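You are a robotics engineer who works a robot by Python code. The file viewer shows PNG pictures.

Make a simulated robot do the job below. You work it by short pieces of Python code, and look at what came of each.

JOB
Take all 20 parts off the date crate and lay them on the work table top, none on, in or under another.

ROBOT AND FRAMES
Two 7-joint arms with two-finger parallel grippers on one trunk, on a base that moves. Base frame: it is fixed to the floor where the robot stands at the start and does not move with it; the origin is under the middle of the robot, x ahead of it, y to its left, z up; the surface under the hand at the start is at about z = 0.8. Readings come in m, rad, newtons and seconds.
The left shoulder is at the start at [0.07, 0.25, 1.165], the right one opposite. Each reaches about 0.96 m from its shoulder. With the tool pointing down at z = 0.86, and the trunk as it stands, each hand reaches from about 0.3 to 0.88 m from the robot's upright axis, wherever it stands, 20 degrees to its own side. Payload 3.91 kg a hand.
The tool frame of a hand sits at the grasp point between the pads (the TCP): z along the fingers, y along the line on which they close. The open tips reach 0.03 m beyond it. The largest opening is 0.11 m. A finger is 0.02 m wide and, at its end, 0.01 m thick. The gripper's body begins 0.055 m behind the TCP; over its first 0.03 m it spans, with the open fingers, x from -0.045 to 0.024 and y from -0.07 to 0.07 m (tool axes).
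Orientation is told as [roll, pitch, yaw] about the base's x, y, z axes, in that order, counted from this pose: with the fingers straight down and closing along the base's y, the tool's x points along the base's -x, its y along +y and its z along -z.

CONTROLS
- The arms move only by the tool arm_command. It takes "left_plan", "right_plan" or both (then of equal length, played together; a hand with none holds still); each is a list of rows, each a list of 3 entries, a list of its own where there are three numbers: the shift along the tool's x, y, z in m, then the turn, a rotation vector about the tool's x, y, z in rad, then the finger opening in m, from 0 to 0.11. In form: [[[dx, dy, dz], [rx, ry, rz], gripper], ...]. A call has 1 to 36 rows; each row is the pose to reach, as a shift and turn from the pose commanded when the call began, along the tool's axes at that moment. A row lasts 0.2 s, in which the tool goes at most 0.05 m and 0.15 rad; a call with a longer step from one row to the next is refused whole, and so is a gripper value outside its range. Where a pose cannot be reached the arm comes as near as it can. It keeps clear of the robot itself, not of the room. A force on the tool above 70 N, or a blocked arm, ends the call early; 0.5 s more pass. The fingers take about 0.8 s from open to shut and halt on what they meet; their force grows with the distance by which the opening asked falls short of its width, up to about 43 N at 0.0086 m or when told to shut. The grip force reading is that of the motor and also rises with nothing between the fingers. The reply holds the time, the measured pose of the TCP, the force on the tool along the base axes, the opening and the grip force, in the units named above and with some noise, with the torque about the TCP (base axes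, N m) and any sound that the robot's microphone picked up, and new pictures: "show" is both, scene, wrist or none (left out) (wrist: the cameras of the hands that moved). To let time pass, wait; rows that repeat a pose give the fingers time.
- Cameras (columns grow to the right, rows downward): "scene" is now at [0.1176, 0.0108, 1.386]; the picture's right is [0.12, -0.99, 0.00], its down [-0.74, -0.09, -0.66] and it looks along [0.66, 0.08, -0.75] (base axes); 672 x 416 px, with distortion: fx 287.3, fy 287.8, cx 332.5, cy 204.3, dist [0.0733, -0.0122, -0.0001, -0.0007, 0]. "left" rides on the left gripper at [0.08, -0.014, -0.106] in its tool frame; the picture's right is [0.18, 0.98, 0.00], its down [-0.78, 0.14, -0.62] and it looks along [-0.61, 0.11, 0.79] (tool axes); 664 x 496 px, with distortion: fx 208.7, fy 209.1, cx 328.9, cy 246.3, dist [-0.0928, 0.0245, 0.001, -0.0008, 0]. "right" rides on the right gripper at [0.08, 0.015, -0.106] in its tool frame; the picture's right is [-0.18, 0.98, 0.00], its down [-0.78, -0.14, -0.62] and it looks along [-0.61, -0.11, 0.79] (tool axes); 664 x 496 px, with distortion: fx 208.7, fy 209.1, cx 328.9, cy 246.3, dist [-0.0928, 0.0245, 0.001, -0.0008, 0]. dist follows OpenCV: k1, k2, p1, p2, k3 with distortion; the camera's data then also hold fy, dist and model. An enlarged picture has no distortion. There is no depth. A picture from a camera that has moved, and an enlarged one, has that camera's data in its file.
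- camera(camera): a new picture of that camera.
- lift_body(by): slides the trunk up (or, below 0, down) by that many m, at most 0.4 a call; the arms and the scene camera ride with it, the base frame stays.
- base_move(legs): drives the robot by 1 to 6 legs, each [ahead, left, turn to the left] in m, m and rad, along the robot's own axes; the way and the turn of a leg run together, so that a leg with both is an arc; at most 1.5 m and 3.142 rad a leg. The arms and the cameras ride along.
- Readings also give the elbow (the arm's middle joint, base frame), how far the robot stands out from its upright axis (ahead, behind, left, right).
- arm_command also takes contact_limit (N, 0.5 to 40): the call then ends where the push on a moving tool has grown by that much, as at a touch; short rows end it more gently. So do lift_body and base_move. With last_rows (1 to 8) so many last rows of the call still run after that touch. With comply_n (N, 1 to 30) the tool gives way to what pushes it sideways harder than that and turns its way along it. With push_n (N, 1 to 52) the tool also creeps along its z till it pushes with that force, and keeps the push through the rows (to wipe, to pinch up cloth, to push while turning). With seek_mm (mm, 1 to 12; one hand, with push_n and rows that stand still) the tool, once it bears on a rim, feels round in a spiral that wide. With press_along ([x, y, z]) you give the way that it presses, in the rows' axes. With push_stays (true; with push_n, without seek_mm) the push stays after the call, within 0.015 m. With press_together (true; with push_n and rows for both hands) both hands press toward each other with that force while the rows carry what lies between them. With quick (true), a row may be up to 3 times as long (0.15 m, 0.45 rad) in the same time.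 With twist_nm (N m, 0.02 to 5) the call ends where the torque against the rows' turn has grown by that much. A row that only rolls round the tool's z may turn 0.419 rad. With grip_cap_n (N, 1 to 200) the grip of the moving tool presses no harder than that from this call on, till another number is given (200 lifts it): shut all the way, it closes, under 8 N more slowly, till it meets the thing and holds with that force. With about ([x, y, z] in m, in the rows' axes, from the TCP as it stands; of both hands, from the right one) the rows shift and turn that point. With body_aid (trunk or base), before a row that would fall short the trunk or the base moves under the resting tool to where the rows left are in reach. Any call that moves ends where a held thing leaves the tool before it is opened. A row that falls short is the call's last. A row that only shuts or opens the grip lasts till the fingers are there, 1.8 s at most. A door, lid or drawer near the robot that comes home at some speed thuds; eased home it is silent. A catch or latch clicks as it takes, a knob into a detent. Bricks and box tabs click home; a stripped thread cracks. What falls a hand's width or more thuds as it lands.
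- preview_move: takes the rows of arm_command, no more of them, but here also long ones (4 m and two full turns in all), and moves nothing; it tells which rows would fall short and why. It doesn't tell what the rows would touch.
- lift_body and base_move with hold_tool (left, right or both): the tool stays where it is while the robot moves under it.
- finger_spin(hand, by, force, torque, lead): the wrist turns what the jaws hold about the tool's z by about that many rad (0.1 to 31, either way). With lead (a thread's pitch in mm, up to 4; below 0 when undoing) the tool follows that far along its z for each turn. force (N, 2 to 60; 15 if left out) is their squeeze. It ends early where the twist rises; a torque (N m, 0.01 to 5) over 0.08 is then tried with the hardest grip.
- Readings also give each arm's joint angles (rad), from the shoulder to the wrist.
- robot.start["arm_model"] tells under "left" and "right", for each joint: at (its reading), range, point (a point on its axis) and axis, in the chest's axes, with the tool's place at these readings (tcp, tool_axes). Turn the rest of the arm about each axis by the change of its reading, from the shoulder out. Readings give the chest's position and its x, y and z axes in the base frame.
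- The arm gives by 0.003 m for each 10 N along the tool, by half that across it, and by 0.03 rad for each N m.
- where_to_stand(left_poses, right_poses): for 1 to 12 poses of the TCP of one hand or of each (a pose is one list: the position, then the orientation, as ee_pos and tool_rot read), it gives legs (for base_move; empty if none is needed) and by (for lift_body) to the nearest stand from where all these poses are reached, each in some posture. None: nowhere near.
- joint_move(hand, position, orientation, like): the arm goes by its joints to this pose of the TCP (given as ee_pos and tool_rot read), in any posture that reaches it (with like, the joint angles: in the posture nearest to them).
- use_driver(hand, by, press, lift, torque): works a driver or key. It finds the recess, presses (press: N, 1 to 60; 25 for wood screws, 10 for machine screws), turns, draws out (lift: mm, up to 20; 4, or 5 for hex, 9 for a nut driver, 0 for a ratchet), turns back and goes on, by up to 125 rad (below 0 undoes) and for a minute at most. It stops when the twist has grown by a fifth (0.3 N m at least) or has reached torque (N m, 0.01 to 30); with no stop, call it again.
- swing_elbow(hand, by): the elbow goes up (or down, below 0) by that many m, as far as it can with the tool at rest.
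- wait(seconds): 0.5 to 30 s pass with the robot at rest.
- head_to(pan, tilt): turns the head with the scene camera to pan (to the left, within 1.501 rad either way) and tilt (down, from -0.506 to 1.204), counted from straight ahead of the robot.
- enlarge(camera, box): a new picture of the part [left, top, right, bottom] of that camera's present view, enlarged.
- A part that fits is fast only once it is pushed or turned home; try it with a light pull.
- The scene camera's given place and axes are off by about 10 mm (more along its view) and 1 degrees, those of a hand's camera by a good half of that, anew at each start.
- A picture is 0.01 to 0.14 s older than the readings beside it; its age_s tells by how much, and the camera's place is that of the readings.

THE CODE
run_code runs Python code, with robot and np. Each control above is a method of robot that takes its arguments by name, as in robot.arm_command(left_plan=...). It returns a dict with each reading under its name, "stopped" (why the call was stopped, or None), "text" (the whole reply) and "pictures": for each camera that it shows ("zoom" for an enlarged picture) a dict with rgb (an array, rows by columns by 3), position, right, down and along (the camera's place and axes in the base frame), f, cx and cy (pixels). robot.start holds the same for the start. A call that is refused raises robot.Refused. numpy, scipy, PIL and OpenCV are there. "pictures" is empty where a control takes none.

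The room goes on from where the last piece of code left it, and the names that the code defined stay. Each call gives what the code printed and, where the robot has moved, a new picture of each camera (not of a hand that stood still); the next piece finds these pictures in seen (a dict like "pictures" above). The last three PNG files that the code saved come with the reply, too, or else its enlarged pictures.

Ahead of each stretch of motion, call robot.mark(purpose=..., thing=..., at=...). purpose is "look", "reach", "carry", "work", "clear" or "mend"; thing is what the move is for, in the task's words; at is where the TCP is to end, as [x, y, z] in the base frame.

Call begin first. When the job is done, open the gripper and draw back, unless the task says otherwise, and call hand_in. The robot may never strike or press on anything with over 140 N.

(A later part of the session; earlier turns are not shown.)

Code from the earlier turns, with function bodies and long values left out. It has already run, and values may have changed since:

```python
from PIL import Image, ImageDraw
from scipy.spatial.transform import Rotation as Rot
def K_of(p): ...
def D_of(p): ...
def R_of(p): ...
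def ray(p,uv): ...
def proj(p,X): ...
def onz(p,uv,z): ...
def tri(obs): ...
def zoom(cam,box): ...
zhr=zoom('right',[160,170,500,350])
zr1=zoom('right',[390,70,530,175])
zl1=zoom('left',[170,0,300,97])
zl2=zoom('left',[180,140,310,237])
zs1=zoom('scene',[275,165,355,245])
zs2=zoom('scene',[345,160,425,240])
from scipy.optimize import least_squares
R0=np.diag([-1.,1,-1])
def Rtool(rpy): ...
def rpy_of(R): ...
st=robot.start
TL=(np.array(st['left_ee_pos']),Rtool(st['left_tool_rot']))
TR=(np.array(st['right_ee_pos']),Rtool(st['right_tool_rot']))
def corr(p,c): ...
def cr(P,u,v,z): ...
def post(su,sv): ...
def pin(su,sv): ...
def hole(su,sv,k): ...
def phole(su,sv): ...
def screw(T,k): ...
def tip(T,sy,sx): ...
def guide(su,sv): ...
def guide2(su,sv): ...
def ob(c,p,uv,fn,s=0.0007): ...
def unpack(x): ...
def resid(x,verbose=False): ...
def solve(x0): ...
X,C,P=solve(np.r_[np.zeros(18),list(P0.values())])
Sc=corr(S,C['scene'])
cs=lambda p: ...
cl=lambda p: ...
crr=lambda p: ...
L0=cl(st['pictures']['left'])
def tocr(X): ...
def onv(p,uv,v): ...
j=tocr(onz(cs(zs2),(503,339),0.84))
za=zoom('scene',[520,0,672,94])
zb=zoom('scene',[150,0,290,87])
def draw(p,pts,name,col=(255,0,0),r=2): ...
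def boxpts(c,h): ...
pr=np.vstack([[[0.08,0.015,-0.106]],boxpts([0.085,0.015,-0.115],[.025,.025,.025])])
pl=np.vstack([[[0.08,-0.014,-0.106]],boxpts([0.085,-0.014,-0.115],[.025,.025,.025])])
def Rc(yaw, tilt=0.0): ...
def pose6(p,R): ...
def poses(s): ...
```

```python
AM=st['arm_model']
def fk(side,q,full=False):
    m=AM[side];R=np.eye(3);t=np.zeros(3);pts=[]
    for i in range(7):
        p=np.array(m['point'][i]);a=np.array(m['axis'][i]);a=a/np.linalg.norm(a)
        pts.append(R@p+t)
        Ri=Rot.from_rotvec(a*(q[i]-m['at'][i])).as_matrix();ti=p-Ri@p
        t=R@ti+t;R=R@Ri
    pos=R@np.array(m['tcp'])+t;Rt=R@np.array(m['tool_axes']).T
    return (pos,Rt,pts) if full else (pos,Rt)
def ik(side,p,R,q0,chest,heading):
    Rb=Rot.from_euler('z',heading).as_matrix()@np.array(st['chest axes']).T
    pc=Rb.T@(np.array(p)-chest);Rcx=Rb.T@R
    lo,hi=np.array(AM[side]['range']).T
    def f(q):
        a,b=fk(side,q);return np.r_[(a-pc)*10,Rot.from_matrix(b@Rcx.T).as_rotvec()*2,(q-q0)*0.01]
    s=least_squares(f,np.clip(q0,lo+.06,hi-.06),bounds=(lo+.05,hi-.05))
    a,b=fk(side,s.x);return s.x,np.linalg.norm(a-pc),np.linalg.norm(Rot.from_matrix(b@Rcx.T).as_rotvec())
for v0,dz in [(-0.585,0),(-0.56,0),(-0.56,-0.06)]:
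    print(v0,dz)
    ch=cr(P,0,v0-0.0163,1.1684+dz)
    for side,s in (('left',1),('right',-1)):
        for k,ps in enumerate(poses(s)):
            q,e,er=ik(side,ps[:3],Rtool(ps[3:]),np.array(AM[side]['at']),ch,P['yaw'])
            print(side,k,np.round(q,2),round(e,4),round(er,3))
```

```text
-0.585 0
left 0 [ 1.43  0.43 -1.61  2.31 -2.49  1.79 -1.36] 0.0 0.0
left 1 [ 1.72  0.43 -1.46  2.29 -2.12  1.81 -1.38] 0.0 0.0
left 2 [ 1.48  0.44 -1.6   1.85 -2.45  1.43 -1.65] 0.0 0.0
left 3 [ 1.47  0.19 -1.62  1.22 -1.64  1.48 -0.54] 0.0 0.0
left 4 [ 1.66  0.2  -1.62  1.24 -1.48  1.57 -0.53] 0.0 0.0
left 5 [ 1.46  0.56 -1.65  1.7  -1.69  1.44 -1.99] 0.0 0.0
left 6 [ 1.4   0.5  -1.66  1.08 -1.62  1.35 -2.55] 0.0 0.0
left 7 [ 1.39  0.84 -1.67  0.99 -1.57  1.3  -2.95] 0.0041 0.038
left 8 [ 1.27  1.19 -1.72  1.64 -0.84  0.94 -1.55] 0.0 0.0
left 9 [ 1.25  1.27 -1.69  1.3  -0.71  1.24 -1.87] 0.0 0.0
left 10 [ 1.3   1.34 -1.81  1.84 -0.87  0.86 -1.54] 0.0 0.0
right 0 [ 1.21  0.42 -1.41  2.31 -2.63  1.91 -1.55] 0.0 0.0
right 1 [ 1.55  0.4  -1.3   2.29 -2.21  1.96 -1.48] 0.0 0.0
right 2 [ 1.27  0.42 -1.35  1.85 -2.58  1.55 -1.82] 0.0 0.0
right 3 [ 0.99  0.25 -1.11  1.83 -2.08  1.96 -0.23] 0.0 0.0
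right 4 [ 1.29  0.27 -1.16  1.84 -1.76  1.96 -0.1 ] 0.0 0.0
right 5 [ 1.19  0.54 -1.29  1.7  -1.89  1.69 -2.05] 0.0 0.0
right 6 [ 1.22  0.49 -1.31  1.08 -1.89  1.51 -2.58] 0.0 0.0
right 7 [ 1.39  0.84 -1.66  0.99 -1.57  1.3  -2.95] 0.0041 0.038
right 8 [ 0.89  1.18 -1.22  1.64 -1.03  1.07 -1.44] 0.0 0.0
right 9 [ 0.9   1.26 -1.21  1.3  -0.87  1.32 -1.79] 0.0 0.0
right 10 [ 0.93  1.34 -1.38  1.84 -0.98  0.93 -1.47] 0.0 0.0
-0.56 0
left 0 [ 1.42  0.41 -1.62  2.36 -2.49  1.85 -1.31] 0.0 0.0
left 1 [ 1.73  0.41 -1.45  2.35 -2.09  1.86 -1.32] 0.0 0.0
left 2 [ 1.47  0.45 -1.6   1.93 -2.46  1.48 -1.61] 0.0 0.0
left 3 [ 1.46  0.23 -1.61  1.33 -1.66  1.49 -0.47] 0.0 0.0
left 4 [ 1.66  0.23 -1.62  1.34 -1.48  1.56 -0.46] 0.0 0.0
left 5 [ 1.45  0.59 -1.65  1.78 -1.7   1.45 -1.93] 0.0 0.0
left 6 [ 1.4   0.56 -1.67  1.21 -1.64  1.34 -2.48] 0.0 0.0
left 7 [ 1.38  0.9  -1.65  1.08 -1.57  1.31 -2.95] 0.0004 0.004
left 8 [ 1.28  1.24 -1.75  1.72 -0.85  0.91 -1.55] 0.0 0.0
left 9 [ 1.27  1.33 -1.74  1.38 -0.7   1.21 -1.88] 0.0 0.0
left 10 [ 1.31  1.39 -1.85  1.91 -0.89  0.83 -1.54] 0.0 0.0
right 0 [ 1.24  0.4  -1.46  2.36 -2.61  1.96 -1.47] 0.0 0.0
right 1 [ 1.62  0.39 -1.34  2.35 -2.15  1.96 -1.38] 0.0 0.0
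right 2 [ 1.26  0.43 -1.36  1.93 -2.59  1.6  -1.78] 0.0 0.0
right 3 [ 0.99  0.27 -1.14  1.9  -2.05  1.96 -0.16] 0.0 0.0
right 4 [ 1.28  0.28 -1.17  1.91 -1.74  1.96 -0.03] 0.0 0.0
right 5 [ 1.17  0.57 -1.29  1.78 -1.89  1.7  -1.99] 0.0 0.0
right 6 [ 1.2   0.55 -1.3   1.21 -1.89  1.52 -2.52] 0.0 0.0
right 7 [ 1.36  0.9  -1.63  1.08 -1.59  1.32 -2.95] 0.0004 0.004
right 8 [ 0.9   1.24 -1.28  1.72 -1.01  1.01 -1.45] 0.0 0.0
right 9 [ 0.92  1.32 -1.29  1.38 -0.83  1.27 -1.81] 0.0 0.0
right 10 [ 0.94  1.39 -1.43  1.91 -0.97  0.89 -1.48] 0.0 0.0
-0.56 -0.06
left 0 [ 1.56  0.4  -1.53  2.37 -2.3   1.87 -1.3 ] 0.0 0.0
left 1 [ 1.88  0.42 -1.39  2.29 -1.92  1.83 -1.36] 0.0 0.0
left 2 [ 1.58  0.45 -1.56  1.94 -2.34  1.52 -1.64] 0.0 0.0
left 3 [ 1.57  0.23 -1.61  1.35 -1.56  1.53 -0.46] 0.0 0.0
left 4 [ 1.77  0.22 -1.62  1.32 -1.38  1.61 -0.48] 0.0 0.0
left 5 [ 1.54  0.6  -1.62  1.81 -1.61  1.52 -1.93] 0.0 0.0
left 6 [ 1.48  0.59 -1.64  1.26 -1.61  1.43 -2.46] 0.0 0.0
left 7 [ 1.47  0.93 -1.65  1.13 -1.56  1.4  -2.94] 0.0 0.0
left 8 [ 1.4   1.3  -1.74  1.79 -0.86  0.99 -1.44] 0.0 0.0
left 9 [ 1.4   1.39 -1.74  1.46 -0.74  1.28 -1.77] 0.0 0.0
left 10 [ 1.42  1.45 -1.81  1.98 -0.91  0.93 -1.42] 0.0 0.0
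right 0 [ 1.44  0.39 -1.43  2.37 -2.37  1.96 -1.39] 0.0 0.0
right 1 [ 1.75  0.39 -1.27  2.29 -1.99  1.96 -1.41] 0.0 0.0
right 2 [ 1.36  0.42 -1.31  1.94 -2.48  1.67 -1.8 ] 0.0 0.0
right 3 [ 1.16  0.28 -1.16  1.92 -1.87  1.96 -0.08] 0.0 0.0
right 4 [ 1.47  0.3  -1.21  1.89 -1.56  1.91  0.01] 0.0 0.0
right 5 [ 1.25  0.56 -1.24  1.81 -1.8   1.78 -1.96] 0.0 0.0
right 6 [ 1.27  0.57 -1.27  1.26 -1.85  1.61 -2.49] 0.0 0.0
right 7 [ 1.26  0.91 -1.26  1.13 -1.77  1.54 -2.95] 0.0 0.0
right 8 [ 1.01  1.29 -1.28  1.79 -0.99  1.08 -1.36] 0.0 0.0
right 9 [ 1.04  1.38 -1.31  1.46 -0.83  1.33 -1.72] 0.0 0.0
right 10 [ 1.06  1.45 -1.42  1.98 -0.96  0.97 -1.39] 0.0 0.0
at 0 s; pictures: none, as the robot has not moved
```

```python
for uv in [(208,374),(464,349)]: print('foot',tocr(onz(Sc,uv,0)))
from scipy.spatial.transform import Slerp
last=dict(st)
def upd(r):
    for k,v in r.items():
        if k not in('pictures',): last[k]=v
    return r
def cur(side): return np.array(last[side+'_ee_pos'],float),Rtool(last[side+'_tool_rot'])
def show(r,side):
    p,R=cur(side);e=np.array(rpy_of(R));e[2]-=P['yaw']
    F=np.array(r[side+'_ft_force']);T=np.array(r[side+'_torque']);Q=Rot.from_euler('z',-P['yaw']).as_matrix()
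    Fc=Q@F;Tc=Q@T
    print(side,'t',r['time_s'],'uvz',tocr(p),'rpy',e,'F(u,v,z)',Fc[[1,0,2]].round(1),'T',Tc[[1,0,2]].round(2),'w',r[side+'_grip_width'],'gf',r[side+'_grasp_force'],'stop',r['stopped'],'q',np.round(r[side+'_joint angles'],2))
    extra=[l for l in r['text'].split('\n') if not any(l.startswith(k) for k in('time_s','left_','right_','trunk travel','robot x','stands out','chest','head pan'))]
    if extra: print('   ',extra)
def path(p0,R0_,g0,wps,v=0.04,w=0.12,blend=0.03,n=None):
    """wps: list of (pos,R,grip). Smooth, eased poses, one per row."""
    Ps=[np.array(p0)]+[np.array(a[0]) for a in wps];Rs=[R0_]+[a[1] for a in wps];G=[g0]+[a[2] for a in wps]
    d=[max(np.linalg.norm(Ps[i+1]-Ps[i])/v,Rot.from_matrix(Rs[i].T@Rs[i+1]).magnitude()/w,1e-3) for i in range(len(wps))]
    s=np.r_[0,np.cumsum(d)];Ls=s[-1];sl=Slerp(s,Rot.from_matrix(Rs));Ps=np.array(Ps)
    N=n or int(np.ceil(Ls+1.5));N=max(N,2)
    ra=min(2.0,N/2.);tt=np.linspace(0,N,2001);vel=np.minimum(1,np.minimum(tt/ra+.2,(N-tt)/ra+.1));cs_=np.r_[0,np.cumsum((vel[1:]+vel[:-1])/2)];cs_*=Ls/cs_[-1]
    out=[];hb=blend/v
    for k in range(1,N+1):
        sk=min(np.interp(k,tt,cs_),Ls);h=min(hb,sk,Ls-sk);ss=np.clip(sk+np.linspace(-h,h,9),0,Ls)
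        p=np.mean([[np.interp(x,s,Ps[:,j]) for j in range(3)] for x in ss],0);R=sl(ss).mean().as_matrix()
        out.append((p,R,float(np.interp(sk,s,G))))
    return out
def rows_of(side,traj):
    p0,R=cur(side)
    return [[[float(a) for a in R.T@(p-p0)],[float(a) for a in Rot.from_matrix(R.T@Rk).as_rotvec()],float(np.clip(g,0,0.11))] for p,Rk,g in traj]
GR={'left':0.11,'right':0.11}
def plan(side,wps,**k):
    p,R=cur(side);return path(p,R,GR[side],wps,**k)
def run(side,traj,**k):
    r=upd(robot.arm_command(**{side+'_plan':rows_of(side,traj)},**k));GR[side]=traj[-1][2];show(r,side);return r
def prev(side,traj):
    print(robot.preview_move(**{side+'_plan':rows_of(side,traj)})['text'])
def fl(p): return [round(float(a),4) for a in p]
th=P['yaw'];tg=cr(P,0,-0.565,0)[:2]
V=np.array([[np.sin(th),-(1-np.cos(th))],[1-np.cos(th),np.sin(th)]])/th
leg=np.linalg.solve(V,tg);print(tg,leg)
```

```text
foot [ 0.5486 -0.2096  0.    ]
foot [-0.5475 -0.2092 -0.    ]
[ 0.0916 -0.0822] [ 0.0816 -0.0925]
at 0 s; pictures: none, as the robot has not moved
```

```python
robot.mark(purpose='reach',thing='date crate',at=fl(cr(P,0.276,0.068,1.112)))
r=upd(robot.base_move(legs=[[float(leg[0]),float(leg[1]),float(th)]]))
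print(r['text'])
```

```text
time_s: 1.9
left_ee_pos: [0.6479, 0.3302, 1.1112]
left_tool_rot: [0.003, -0.002, 0.232]
left_ft_force: [-0.3, 0.2, 1.3]
left_torque: [0.0, 0.0, -0.02]
left_grip_width: 0.11
left_grasp_force: 0.0
left_joint angles: [1.77, 0.817, -1.529, 1.548, -1.429, 1.749, -2.391]
left_elbow: [0.3129, 0.5135, 1.2242]
right_ee_pos: [0.7475, -0.2142, 1.1258]
right_tool_rot: [-0.001, 0.0, 0.231]
right_ft_force: [0.5, 0.2, -0.2]
right_torque: [-0.01, 0.0, 0.04]
right_grip_width: 0.1099
right_grasp_force: 0.0
right_joint angles: [1.532, 0.733, -1.107, 1.632, -1.588, 2.023, -2.257]
right_elbow: [0.5745, -0.4861, 1.1599]
trunk travel left (down, up): [-0.6, 0.34]
robot x, y, heading: [0.0904, -0.0794, 0.232]
stands out: [0.691, 0.29, 0.581, 0.609]
chest position: [0.0989, -0.0995, 1.1685]
chest axes: [[0.9737, 0.2279, -0.0027], [-0.2278, 0.9736, 0.0168], [0.0064, -0.0158, 0.9999]]
head pan, tilt: [0.122, 0.859]
at 2 s; pictures: scene, right, left
```

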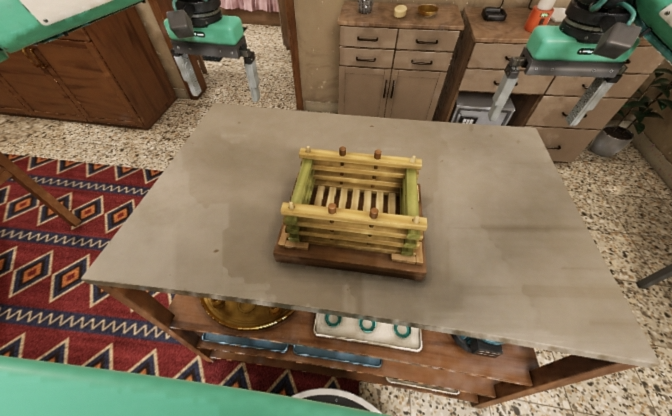

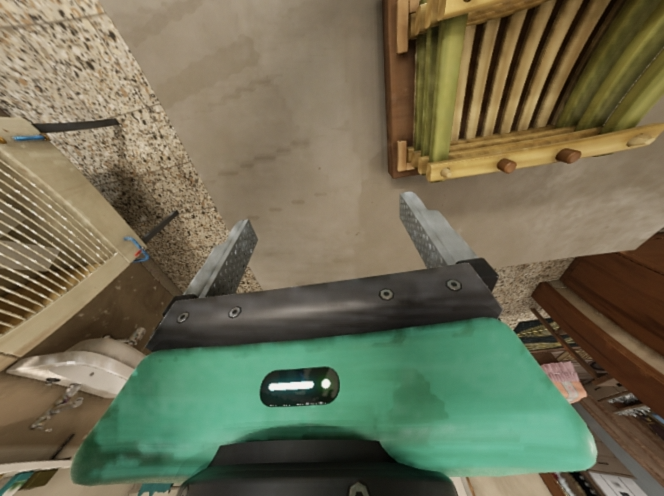

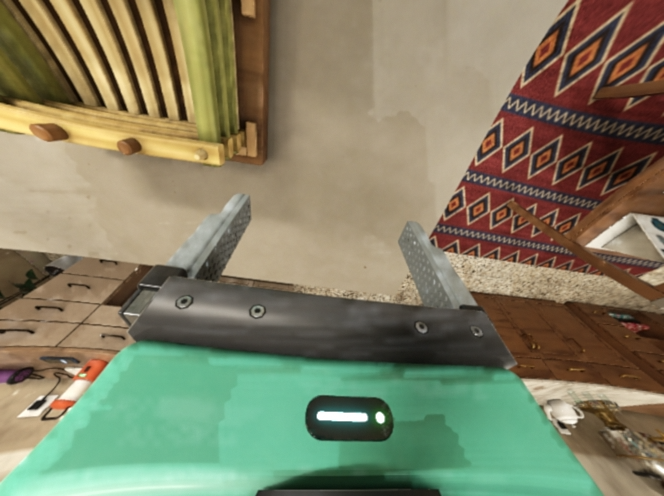

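```python
def model_pts():
    L=[]
    for su in(1,-1):
        for sv in(1,-1): L+=[post(su,sv)(P),pin(su,sv)(P),phole(su,sv)(P),guide(su,sv)(P),guide2(su,sv)(P)]
    return np.array(L)
def view(cam,box,name,pts=None):
    r=upd(robot.enlarge(camera=cam,box=box)) if False else robot.enlarge(camera=cam,box=box)
    z=r['pictures']['zoom'];draw(corr(z,C[cam]),model_pts() if pts is None else pts,name);return z
z2s=view('scene',[275,140,435,240],'a.png');z2l=view('left',[20,60,270,200],'b.png');z2r=view('right',[390,100,664,220],'c.png')
r=robot.camera(camera='scene');print(r['text'])
```

```text
taken
at 2 s; pictures: a.png, b.png, c.png
```

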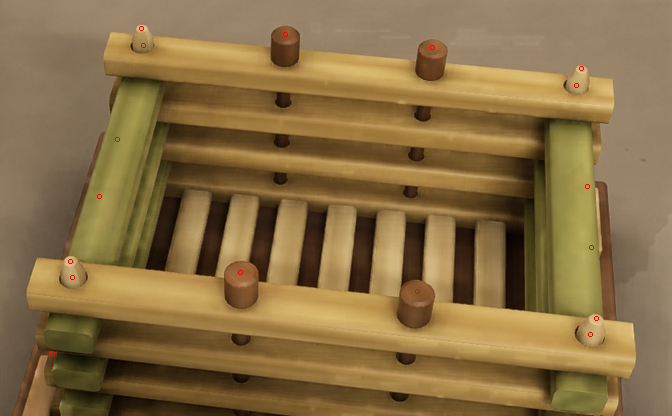

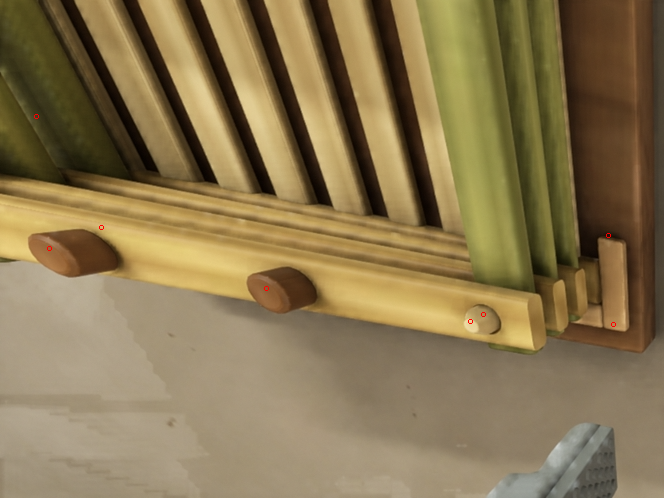

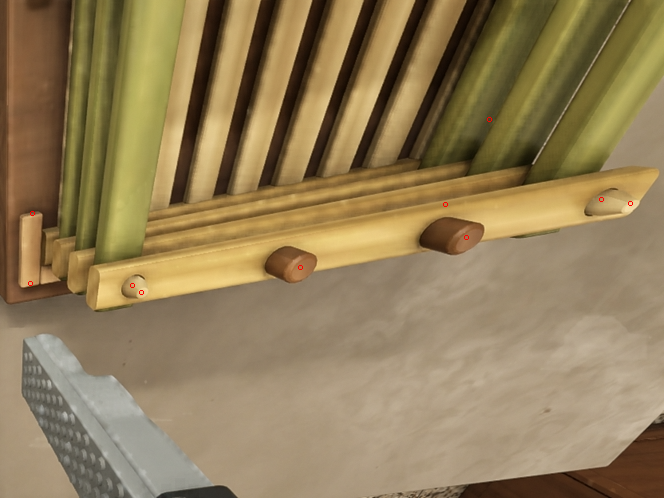

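```python
Gp=np.array([0.003,0,0.03]); ZT=0.800
def tcp_for(pt,R,G=Gp): return np.array(pt)-R@G
Rpick=Rc(0,np.pi/4)
def Rlay(s,extra=np.radians(3)): return Rc(s*np.pi/2,-np.pi/4+extra)
for s in (1,-1):
    print('rod dir',tocr(cr(P,0,0,0)+Rlay(s)@Rpick.T@np.array([0,0,-1.])))
g=tcp_for(cr(P,0.04,-0.085,0.959),Rpick)
pre=g+cr(P,0,-0.015,0.03)-cr(P,0,0,0)
lay=tcp_for(cr(P,0.505,-0.13,ZT+0.0105),Rlay(1))
print(tocr(g),tocr(pre),tocr(lay))
tr=plan('left',[(pre+[0,0,0.03],Rpick,0.04),(pre,Rpick,0.04)])
full=[tr[len(tr)//2],tr[-1],(g,Rpick,.04),(g+[0,0,.135],Rpick,.04)]+path(g+[0,0,.135],Rpick,.04,[(lay+[0,0,.08],Rlay(1),.04),(lay,Rlay(1),.04)])
print(len(tr),len(full));prev('left',full)
```

```text
rod dir [-0.9986 -0.     -0.0523]
rod dir [ 0.9986  0.     -0.0523]
[ 0.04   -0.1041  0.9823] [ 0.04   -0.1191  1.0123] [ 0.5273 -0.13    0.8308]
10 25
every row is in reach
at 2 s; pictures: scene
```

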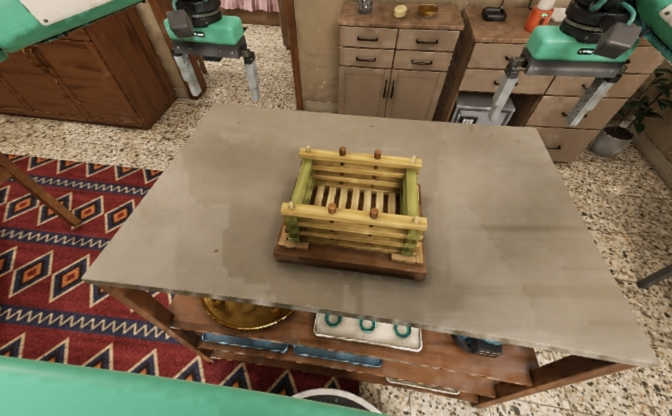

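```python
robot.mark(purpose='reach',thing='near left pin of the date crate',at=fl(g))
r=run('left',tr,show='both')
def toolpts(side):
    p,R=cur(side);w=last[side+'_grip_width']/2
    return np.array([p+R@np.array([a*0.0088,b*w,0.029]) for a in(1,-1) for b in(1,-1)])
def around(cam,pt,half,name,pts=None):
    pic=corr(robot.camera(camera=cam)['pictures'][cam],C[cam]);u,v=proj(pic,pt)[0];H,W=pic['rgb'].shape[:2]
    hw,hh=half,half*H/W
    u=np.clip(u,hw,W-hw);v=np.clip(v,hh,H-hh)
    return view(cam,[int(u-hw),int(v-hh),int(u+hw),int(v+hh)],name,pts)
pts=np.vstack([model_pts(),toolpts('left')])
z3l=around('left',pin(1,-1)(P),130,'a.png',pts);z3s=around('scene',pin(1,-1)(P),70,'b.png',pts)
```

```text
left t 4.9 uvz [ 0.0434 -0.121   1.0106] rpy [ 0.     -0.784   0.0044] F(u,v,z) [-0.  -0.7  0.2] T [-0.02 -0.01 -0.02] w 0.0399 gf 0.1 stop None q [ 1.69  0.44 -1.74  2.44 -2.31  1.74 -1.14]
    ["left joints allow a turn about the tool's z of: [2.618, -4.363]"]
at 5 s; pictures: scene, left, a.png, b.png
```

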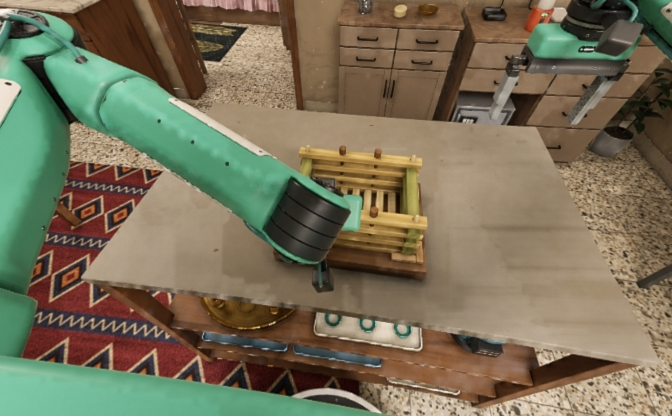

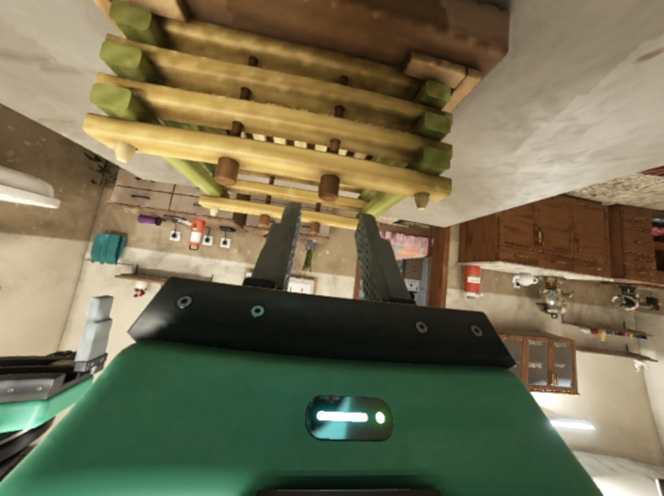

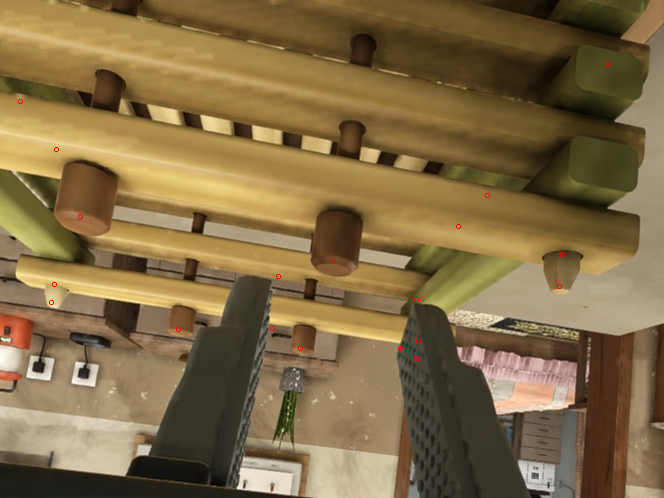

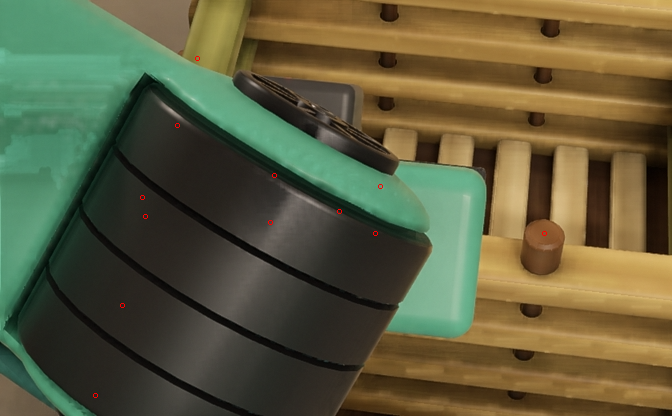

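```python
MOUNT={}
for side,T in(('left',TL),('right',TR)):
    pic=st['pictures'][side];MOUNT[side]=(T[1].T@(pic['position']-T[0]),R_of(pic)@T[1])
    print(MOUNT[side])
MOUNT['left']=(np.array([0.08,-0.014,-0.106]),MOUNT['left'][1]);MOUNT['right']=(np.array([0.08,0.015,-0.106]),MOUNT['right'][1])
def tool_from_pic(side,pic):
    R=R_of(pic).T@MOUNT[side][1];return pic['position']-R@MOUNT[side][0],R
for i in range(4):
    rr=robot.camera(camera='left');p,R=tool_from_pic('left',rr['pictures']['left']);print(tocr(p),rpy_of(R)-[0,0,P['yaw']])
print(rr.keys())
p,R=tool_from_pic('left',r['pictures']['left']);print('at reply',tocr(p))
ob('left',z3l,(335,268),pin(1,-1));ob('left',z3l,(82,224),pin(-1,-1));ob('left',z3l,(560,291),post(1,-1));ob('left',z3l,(303,349),pin(1,1),.001);ob('left',z3l,(181,332),pin(-1,1),.001);ob('left',z3l,(52,305),post(-1,1),.001)
ob('left',z3l,(352,128),hole(1,-1,1),.001);ob('left',z3l,(110,79),hole(-1,-1,1),.001);ob('left',z3l,(364,42),hole(1,-1,2),.001)
for uv,f in [((142,29),post(1,1)),((582,69),post(-1,1)),((70,261),post(1,-1)),((596,319),post(-1,-1)),((285,35),pin(1,1)),((432,49),pin(-1,1)),((240,273),pin(1,-1)),((417,293),pin(-1,-1))]: ob('scene',z2s,uv,f)
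for uv,f in [((469,322),post(1,1)),((265,290),pin(1,1)),((47,249),pin(-1,1)),((483,317),phole(1,1))]: ob('left',z2l,uv,f)
for uv,f in [((142,294),post(-1,1)),((301,268),pin(-1,1)),((467,237),pin(1,1)),((633,206),post(1,1))]: ob('right',z2r,uv,f)
X,C,P=solve(X)
```

```text
(array([ 0.0801, -0.014 , -0.1053]), array([[ 0.1767,  0.9843, -0.0002],
       [-0.7764,  0.1393, -0.6146],
       [-0.6049,  0.1088,  0.7888]]))
(array([ 0.0793,  0.0128, -0.1052]), array([[-0.1792,  0.9838, -0.0002],
       [-0.7758, -0.1415, -0.6149],
       [-0.6049, -0.1101,  0.7886]]))
[ 0.0421 -0.1195  1.0112] [-0.0027 -0.784   0.0067]
[ 0.0421 -0.1195  1.0112] [-0.0027 -0.784   0.0067]
[ 0.0421 -0.1195  1.0112] [-0.0027 -0.784   0.0067]
[ 0.0421 -0.1195  1.0112] [-0.0027 -0.784   0.0067]
dict_keys(['stopped', 'text', 'taken', 'pictures'])
at reply [ 0.0421 -0.1195  1.0112]
left (201, 47) 2.3
right (460, 163) 1.6
right (633, 206) 1.4
{'scene': array([-0.0029,  0.0004, -0.0074,  0.0131,  0.0013,  0.0266]), 'left': array([-0.0011, -0.0011,  0.0077,  0.0139, -0.002 ,  0.0019]), 'right': array([ 0.0042,  0.0024,  0.0014,  0.0014, -0.0088, -0.0102])}
{'cx': (0.6405, 0.0005), 'cy': (0.0486, 0.0002), 'yaw': (0.2322, 0.0016), 'a': (0.1199, 0.0002), 'b': (0.0852, 0.0002), 'zpost': (0.9656, 0.0007), 'zpin': (0.9705, 0.0007), 'ap': (0.04, 0.0002), 'zrail': (0.9537, 0.0008), 'pitch': (0.0319, 0.0003), 'sx': (0.0225, 0.0005), 'sa': (0.0459, 0.0003), 'sb': (0.0252, 0.0002), 'sz': (-0.0646, 0.0009), 'tx': (0.0088, 0.0003), 'tz': (0.0281, 0.0009), 'gu': (0.1486, 0.0006), 'gv': (0.1108, 0.0009), 'gz': (0.8522, 0.0016), 'gv2': (0.0598, 0.0009)} 31.943862142687244
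at 5 s; pictures: none, as the robot has not moved
```

```python
for side,T in(('left',TL),('right',TR)):
    pic=st['pictures'][side];MOUNT[side]=(T[1].T@(pic['position']-T[0]),R_of(pic)@T[1])
EST={}
def cur(side): return EST[side]
def meas(side,r):
    p=np.array(r[side+'_ee_pos'],float);R=Rtool(r[side+'_tool_rot'])
    pic=robot.camera(camera=side)['pictures'][side];p2,R2=tool_from_pic(side,pic)
    return (p+p2)/2,Rot.from_matrix([R,R2]).mean().as_matrix(),p,p2
for side in('left','right'): EST[side]=meas(side,last)[:2]
def show(r,side):
    p,R,p1,p2=meas(side,r);e=np.array(rpy_of(R));e[2]-=P['yaw']
    F=np.array(r[side+'_ft_force']);T=np.array(r[side+'_torque']);Q=Rot.from_euler('z',-P['yaw']).as_matrix()
    Fc=Q@F;Tc=Q@T
    print(side,'t',r['time_s'],'read',tocr(p1),'cam',tocr(p2),'rpy',e.round(3),'F(uvz)',Fc[[1,0,2]].round(1),'T',Tc[[1,0,2]].round(2),'w',r[side+'_grip_width'],'gf',r[side+'_grasp_force'],'stop',r['stopped'],'q',np.round(r[side+'_joint angles'],2))
    extra=[l for l in r['text'].split('\n') if not any(l.startswith(k) for k in('time_s','left_','right_','left j','right j','trunk travel','robot x','stands out','chest','head pan'))]
    if extra: print('   ',extra)
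    return p,R
def run(side,traj,gain=0.35,**k):
    r=upd(robot.arm_command(**{side+'_plan':rows_of(side,traj)},**k));GR[side]=traj[-1][2];p,R=show(r,side)
    pc,Rcm,_=traj[-1];err=p-pc
    if r['stopped'] or np.linalg.norm(err)>0.006: gain=1.0;print('   off by',tocr(p)-tocr(pc))
    EST[side]=(pc+gain*err,Rcm@Rot.from_rotvec(gain*Rot.from_matrix(Rcm.T@R).as_rotvec()).as_matrix())
    return r
def vec(du,dv,dz): return cr(P,du,dv,dz)-cr(P,0,0,0)
zc=cl(z3l);pp=onv(zc,(335,268),-0.0852);tp,Rp=tool_from_pic('left',z3l);print('pin',pp,'tool',tocr(tp),'est',tocr(EST['left'][0]))
for uv in [(271,280),(412,304)]:
    o,d=ray(zc,uv);o=Rp.T@(o-tp);d=Rp.T@d;print(o+d*(0.0281-o[2])/d[2])
```

```text
pin [ 0.0403 -0.0852  0.9714] tool [ 0.0418 -0.1193  1.0118] est [ 0.0424 -0.1198  1.0112]
[ 0.0092 -0.0207  0.0281]
[0.0089 0.0204 0.0281]
at 5 s; pictures: none, as the robot has not moved
```

```python
Rpick=Rc(0,np.pi/4)
g=tcp_for(cr(P,0.0402,-0.085,0.961),Rpick)
r=run('left',plan('left',[(g,Rpick,0.04)],v=0.015),contact_limit=5)
if not r['stopped']:
    r=run('left',[(g,Rpick,0.010)]*2,show='wrist')
z=around('left',pin(1,-1)(P),80,'a.png')
```

```text
left t 6.8 read [ 0.0407 -0.1044  0.9859] cam [ 0.0398 -0.104   0.986 ] rpy [ 0.002 -0.782 -0.004] F(uvz) [-0.9  0.5  0. ] T [ 0.02 -0.01 -0.04] w 0.0399 gf 0.1 stop None q [ 1.65  0.45 -1.8   2.39 -2.4   1.68 -1.17]
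left t 7.3 read [ 0.0402 -0.1038  0.9838] cam [ 0.0403 -0.1044  0.9855] rpy [ 0.005 -0.792 -0.007] F(uvz) [0.  0.4 1.1] T [-0.02 -0.    0.01] w 0.0147 gf 20.9 stop None q [ 1.65  0.45 -1.81  2.39 -2.41  1.69 -1.16]
at 7 s; pictures: scene, left, a.png
```

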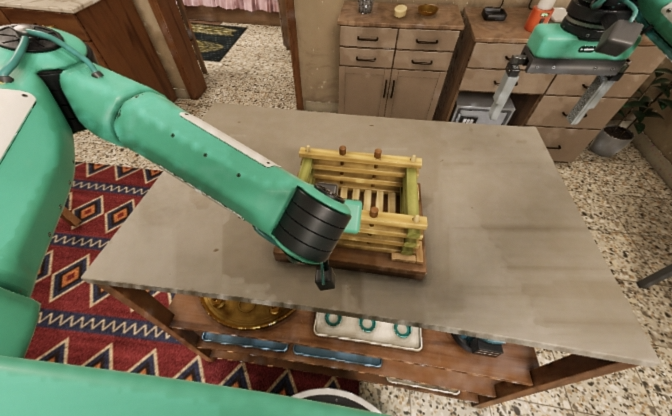

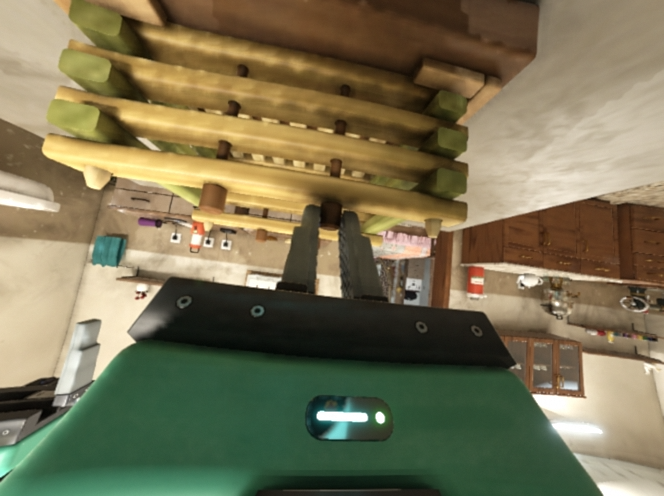

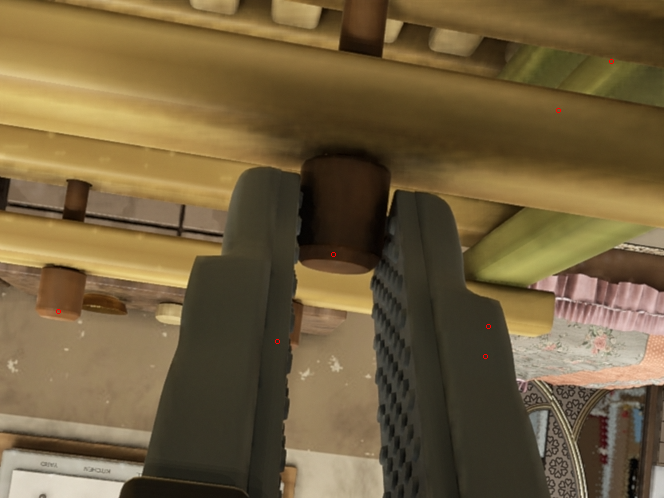

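```python
robot.mark(purpose='carry',thing='near left pin of the date crate',at=fl(tcp_for(cr(P,0.505,-0.13,ZT+0.0105),Rlay(1))))
r=run('left',plan('left',[(g+[0,0,0.135],Rpick,0.010)],v=0.02),contact_limit=10,show='both')
z=around('right',cr(P,0.04,-0.085,1.02),120,'a.png')
```

```text
left t 8.5 read [ 0.0389 -0.1034  0.9935] cam [ 0.0392 -0.1036  0.9932] rpy [-0.002 -0.795  0.   ] F(uvz) [-0.4  3.3  4. ] T [-0.14  0.01  0.02] w 0.0146 gf 22.0 stop stopped in row 2 (left hand): the force on the tool changed by as much as was asked; the commanded pose now lies on the row's line, as far along as the tool got q [ 1.66  0.45 -1.79  2.4  -2.39  1.69 -1.17]
    ["stopped in row 2 (left hand): the force on the tool changed by as much as was asked; the commanded pose now lies on the row's line, as far along as the tool got"]
   off by [-0.0011  0.0006 -0.126 ]
at 9 s; pictures: scene, left, a.png
```

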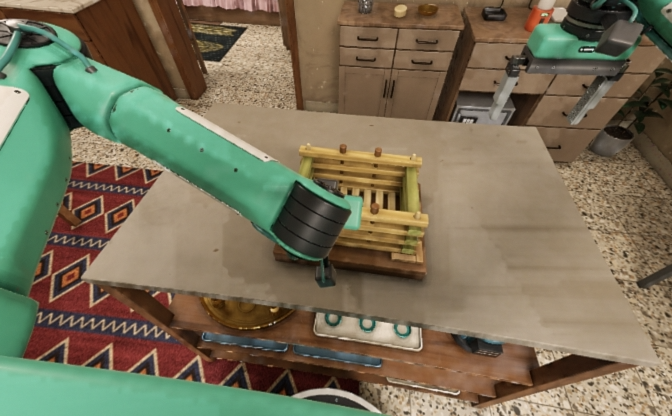

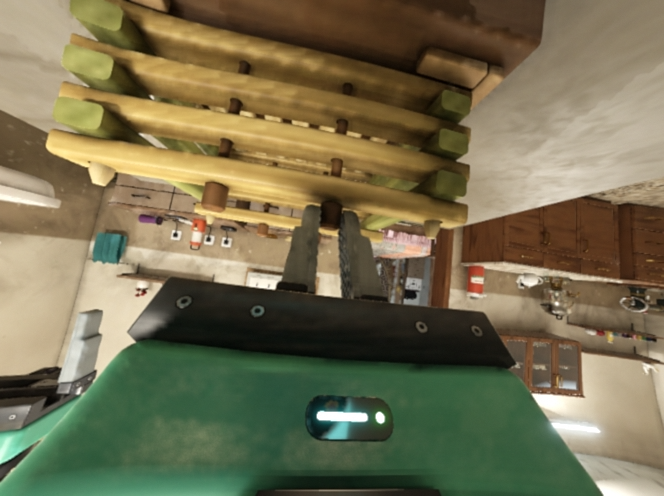

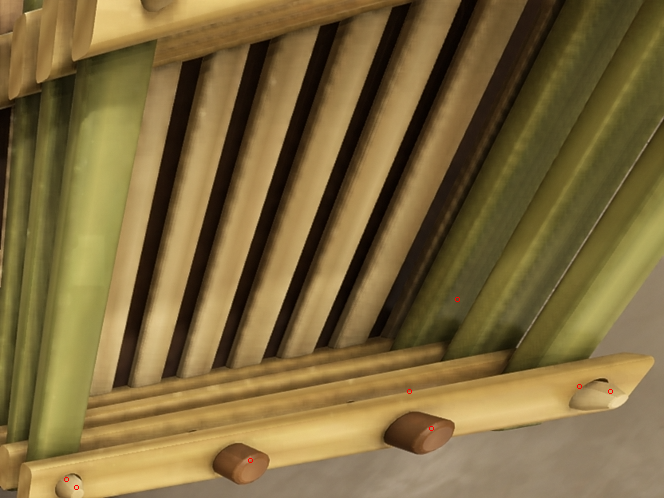

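```python
print(r['text'])
za=view('left',[380,20,540,140],'a.png');zb=view('left',[30,0,260,170],'b.png');zc_=view('scene',[350,150,440,285],'c.png')
```

```text
time_s: 8.5
left_ee_pos: [0.5309, 0.0627, 0.9935]
left_tool_rot: [-0.001, -0.794, 0.232]
left_ft_force: [3.3, 0.4, 4.0]
left_torque: [0.04, -0.13, 0.02]
left_grip_width: 0.0146
left_grasp_force: 22.0
left_joint angles: [1.662, 0.45, -1.789, 2.396, -2.388, 1.689, -1.166]
left_elbow: [0.4231, 0.4186, 1.1927]
right_ee_pos: [0.7462, -0.2151, 1.1253]
right_tool_rot: [-0.001, -0.002, 0.231]
right_ft_force: [0.5, 0.3, 0.3]
right_torque: [-0.02, 0.04, -0.01]
right_grip_width: 0.1099
right_grasp_force: 0.1
right_joint angles: [1.536, 0.731, -1.105, 1.63, -1.587, 2.026, -2.255]
right_elbow: [0.5741, -0.4856, 1.1605]
left joints allow a turn about the tool's z of: [2.618, -4.538]
trunk travel left (down, up): [-0.598, 0.342]
robot x, y, heading: [0.0903, -0.0793, 0.232]
stands out: [0.665, 0.29, 0.462, 0.609]
chest position: [0.0975, -0.1011, 1.1653]
chest axes: [[0.9737, 0.228, -0.0023], [-0.2279, 0.9735, 0.0174], [0.0062, -0.0164, 0.9998]]
head pan, tilt: [0.124, 0.859]
stopped in row 2 (left hand): the force on the tool changed by as much as was asked; the commanded pose now lies on the row's line, as far along as the tool got
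at 9 s; pictures: a.png, b.png, c.png
```

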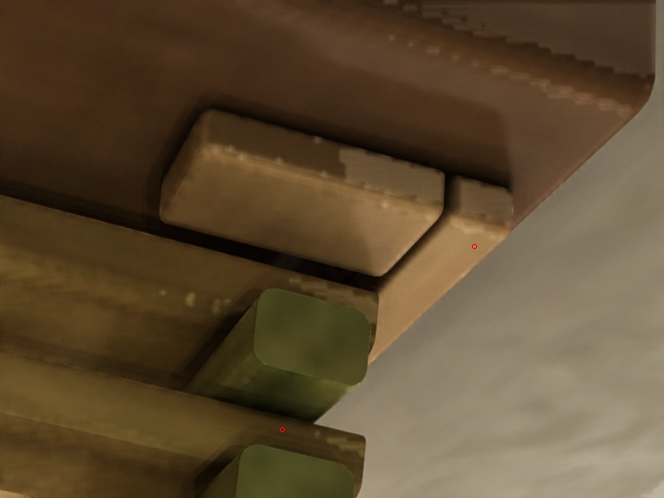

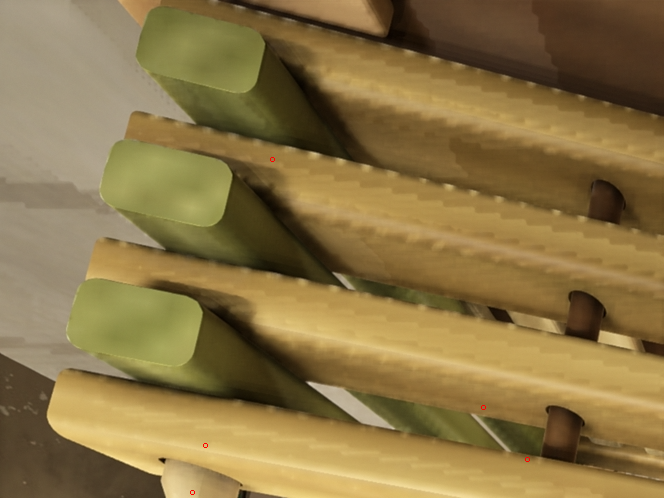

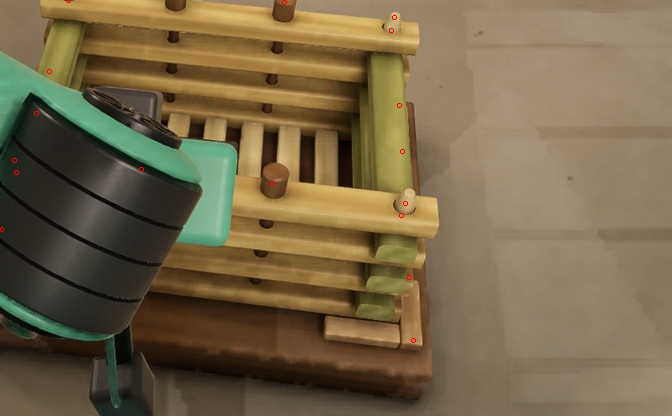

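```python
robot.mark(purpose='mend',thing='date crate, lifted with its pin',at=fl(g))
r=run('left',plan('left',[(g+[0,0,0.0005],Rpick,0.010)],v=0.004)+[(g+[0,0,0.0005],Rpick,0.010)]*2,show='both')
za=view('left',[380,20,540,140],'a.png');zc_=view('scene',[350,140,440,285],'c.png')
```

```text
left t 9.8 read [ 0.0393 -0.1052  0.9906] cam [ 0.0385 -0.1046  0.9911] rpy [-0.001 -0.799 -0.004] F(uvz) [-4.1  1.3 16.4] T [-0.33 -0.03 -0.04] w 0.0146 gf 22.3 stop None q [ 1.66  0.45 -1.8   2.4  -2.4   1.69 -1.16]
   off by [-0.0013 -0.0008  0.006 ]
at 10 s; pictures: scene, left, a.png, c.png
```

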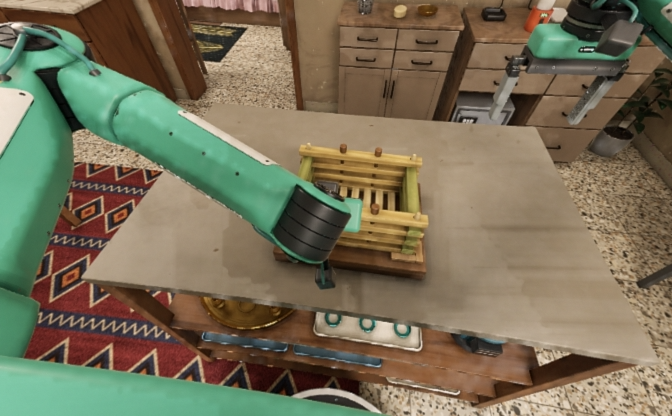

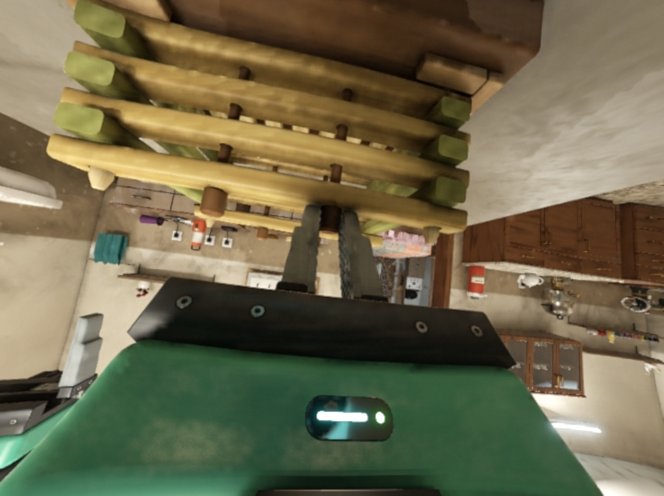

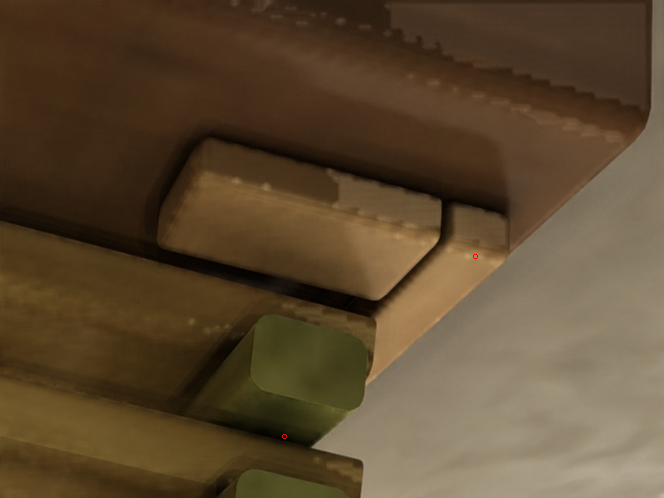

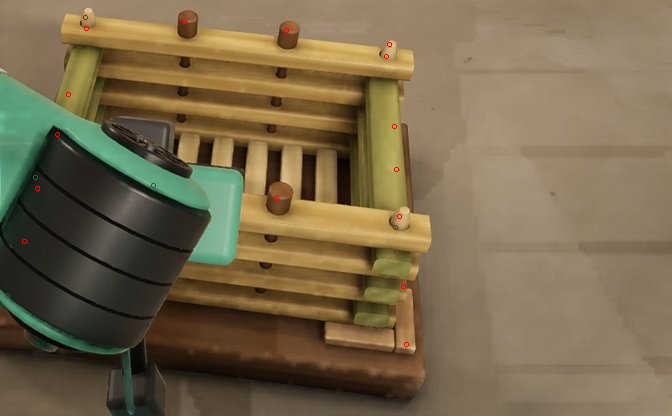

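```python
za=view('scene',[385,225,440,285],'a.png');zb=view('left',[40,0,200,120],'b.png');zc_=view('right',[380,0,540,190],'c.png')
```

```text
at 10 s; pictures: a.png, b.png, c.png
```

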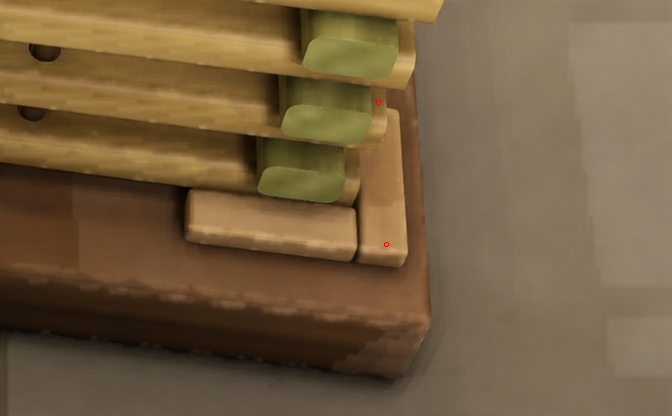

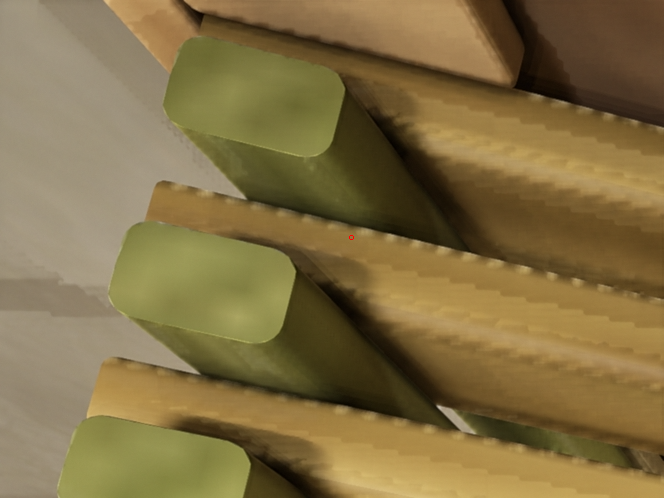

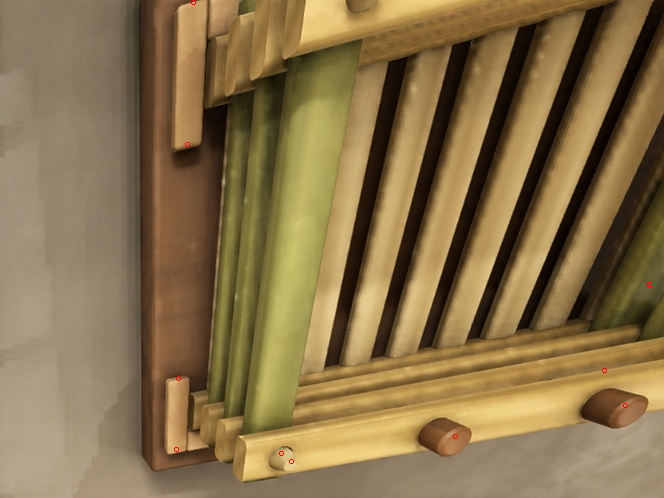

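```python
z4a=view('left',[70,130,290,270],'a.png');z4b=view('left',[290,40,510,260],'b.png');z4c=view('right',[420,120,664,200],'c.png')
```

```text
at 10 s; pictures: a.png, b.png, c.png
```

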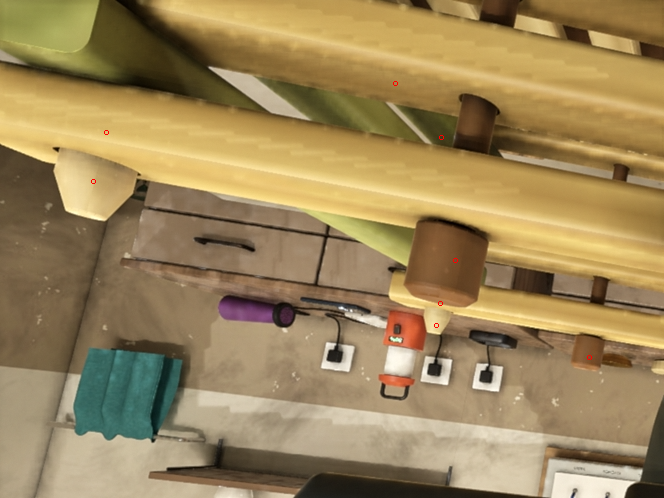

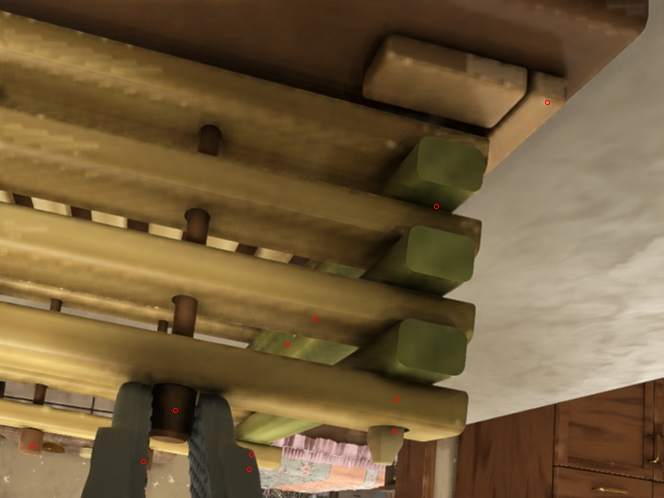

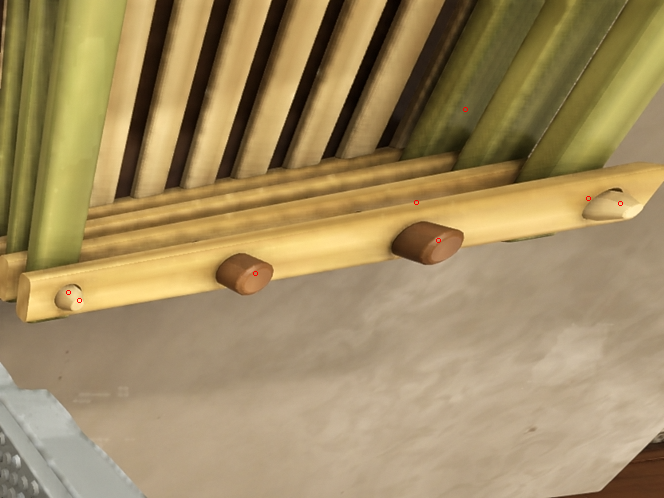

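```python
def fitcrate(obs):
    c0=cr(P,0,0,0.85)
    def T(x,Xp): return c0+Rot.from_rotvec(x[3:]).as_matrix()@(Xp-c0)+x[:3]
    def f(x):
        r=[]
        for p,uv,Xp in obs:
            o,d=ray(p,uv);r+=list(np.cross(T(x,Xp)-o,d)*1000)
        return np.array(r)
    s=least_squares(f,np.zeros(6),x_scale=0.01);print('rms',np.sqrt(np.mean(s.fun**2)))
    for su in(1,-1):
        for sv in(1,-1): print(su,sv,tocr(T(s.x,cr(P,su*0.14,sv*0.097,0.842)))-[su*0.14,sv*0.097,0.842], tocr(T(s.x,post(su,sv)(P)))-tocr(post(su,sv)(P)))
    return s.x
a,b,c=cl(z4a),cl(z4b),crr(z4c)
obs=[(a,(86,214),post(-1,-1)(P)),(a,(441,297),pin(-1,-1)(P)),(a,(436,332),post(-1,1)(P)),(a,(586,367),pin(-1,1)(P)),(a,(479,104),hole(-1,-1,1)(P)),
(b,(170,438),pin(1,-1)(P)),(b,(383,464),post(1,-1)(P)),(b,(30,452),pin(1,1)(P)),(b,(185,300),hole(1,-1,1)(P)),(b,(198,215),hole(1,-1,2)(P)),(b,(210,133),hole(1,-1,3)(P)),
(c,(77,305),post(-1,1)(P)),(c,(256,279),pin(-1,1)(P)),(c,(442,246),pin(1,1)(P)),(c,(631,212),post(1,1)(P))]
x=fitcrate(obs)
print('guide NL',tocr(onz(b,(545,94),0.852)),'guide FR',tocr(onz(crr(zc_),(176,452),0.852)),'guide NR2',tocr(onz(crr(zc_),(185,149),0.852)))
```

```text
rms 10.675678124111045
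1 1 [-0.0118  0.0057  0.013 ] [-0.0138  0.0042  0.0125]
1 -1 [-0.001   0.0061  0.0126] [-0.0043  0.0045  0.0121]
-1 1 [-0.0113 -0.0099  0.0069] [-0.0134 -0.0092  0.0073]
-1 -1 [-0.0005 -0.0096  0.0065] [-0.0038 -0.0089  0.0069]
guide NL [ 0.1454 -0.1129  0.852 ] guide FR [-0.1486  0.1124  0.852 ] guide NR2 [-0.15   -0.0585  0.852 ]
at 10 s; pictures: none, as the robot has not moved
```

```python
obs[7]=(b,(30,452),pin(-1,1)(P))
x=fitcrate(obs);print(x)
```

```text
rms 0.5282170646703434
1 1 [ 0.0001 -0.002   0.0065] [-0.0017  0.0013  0.0064]
1 -1 [-0.0003 -0.002   0.0116] [-0.002   0.0013  0.011 ]
-1 1 [ 0.0001 -0.0017  0.0025] [-0.0016  0.0016  0.0031]
-1 -1 [-0.0002 -0.0016  0.0077] [-0.0019  0.0017  0.0076]
[-0.0015 -0.0005  0.0071  0.0076  0.0291  0.0016]
at 10 s; pictures: none, as the robot has not moved
```

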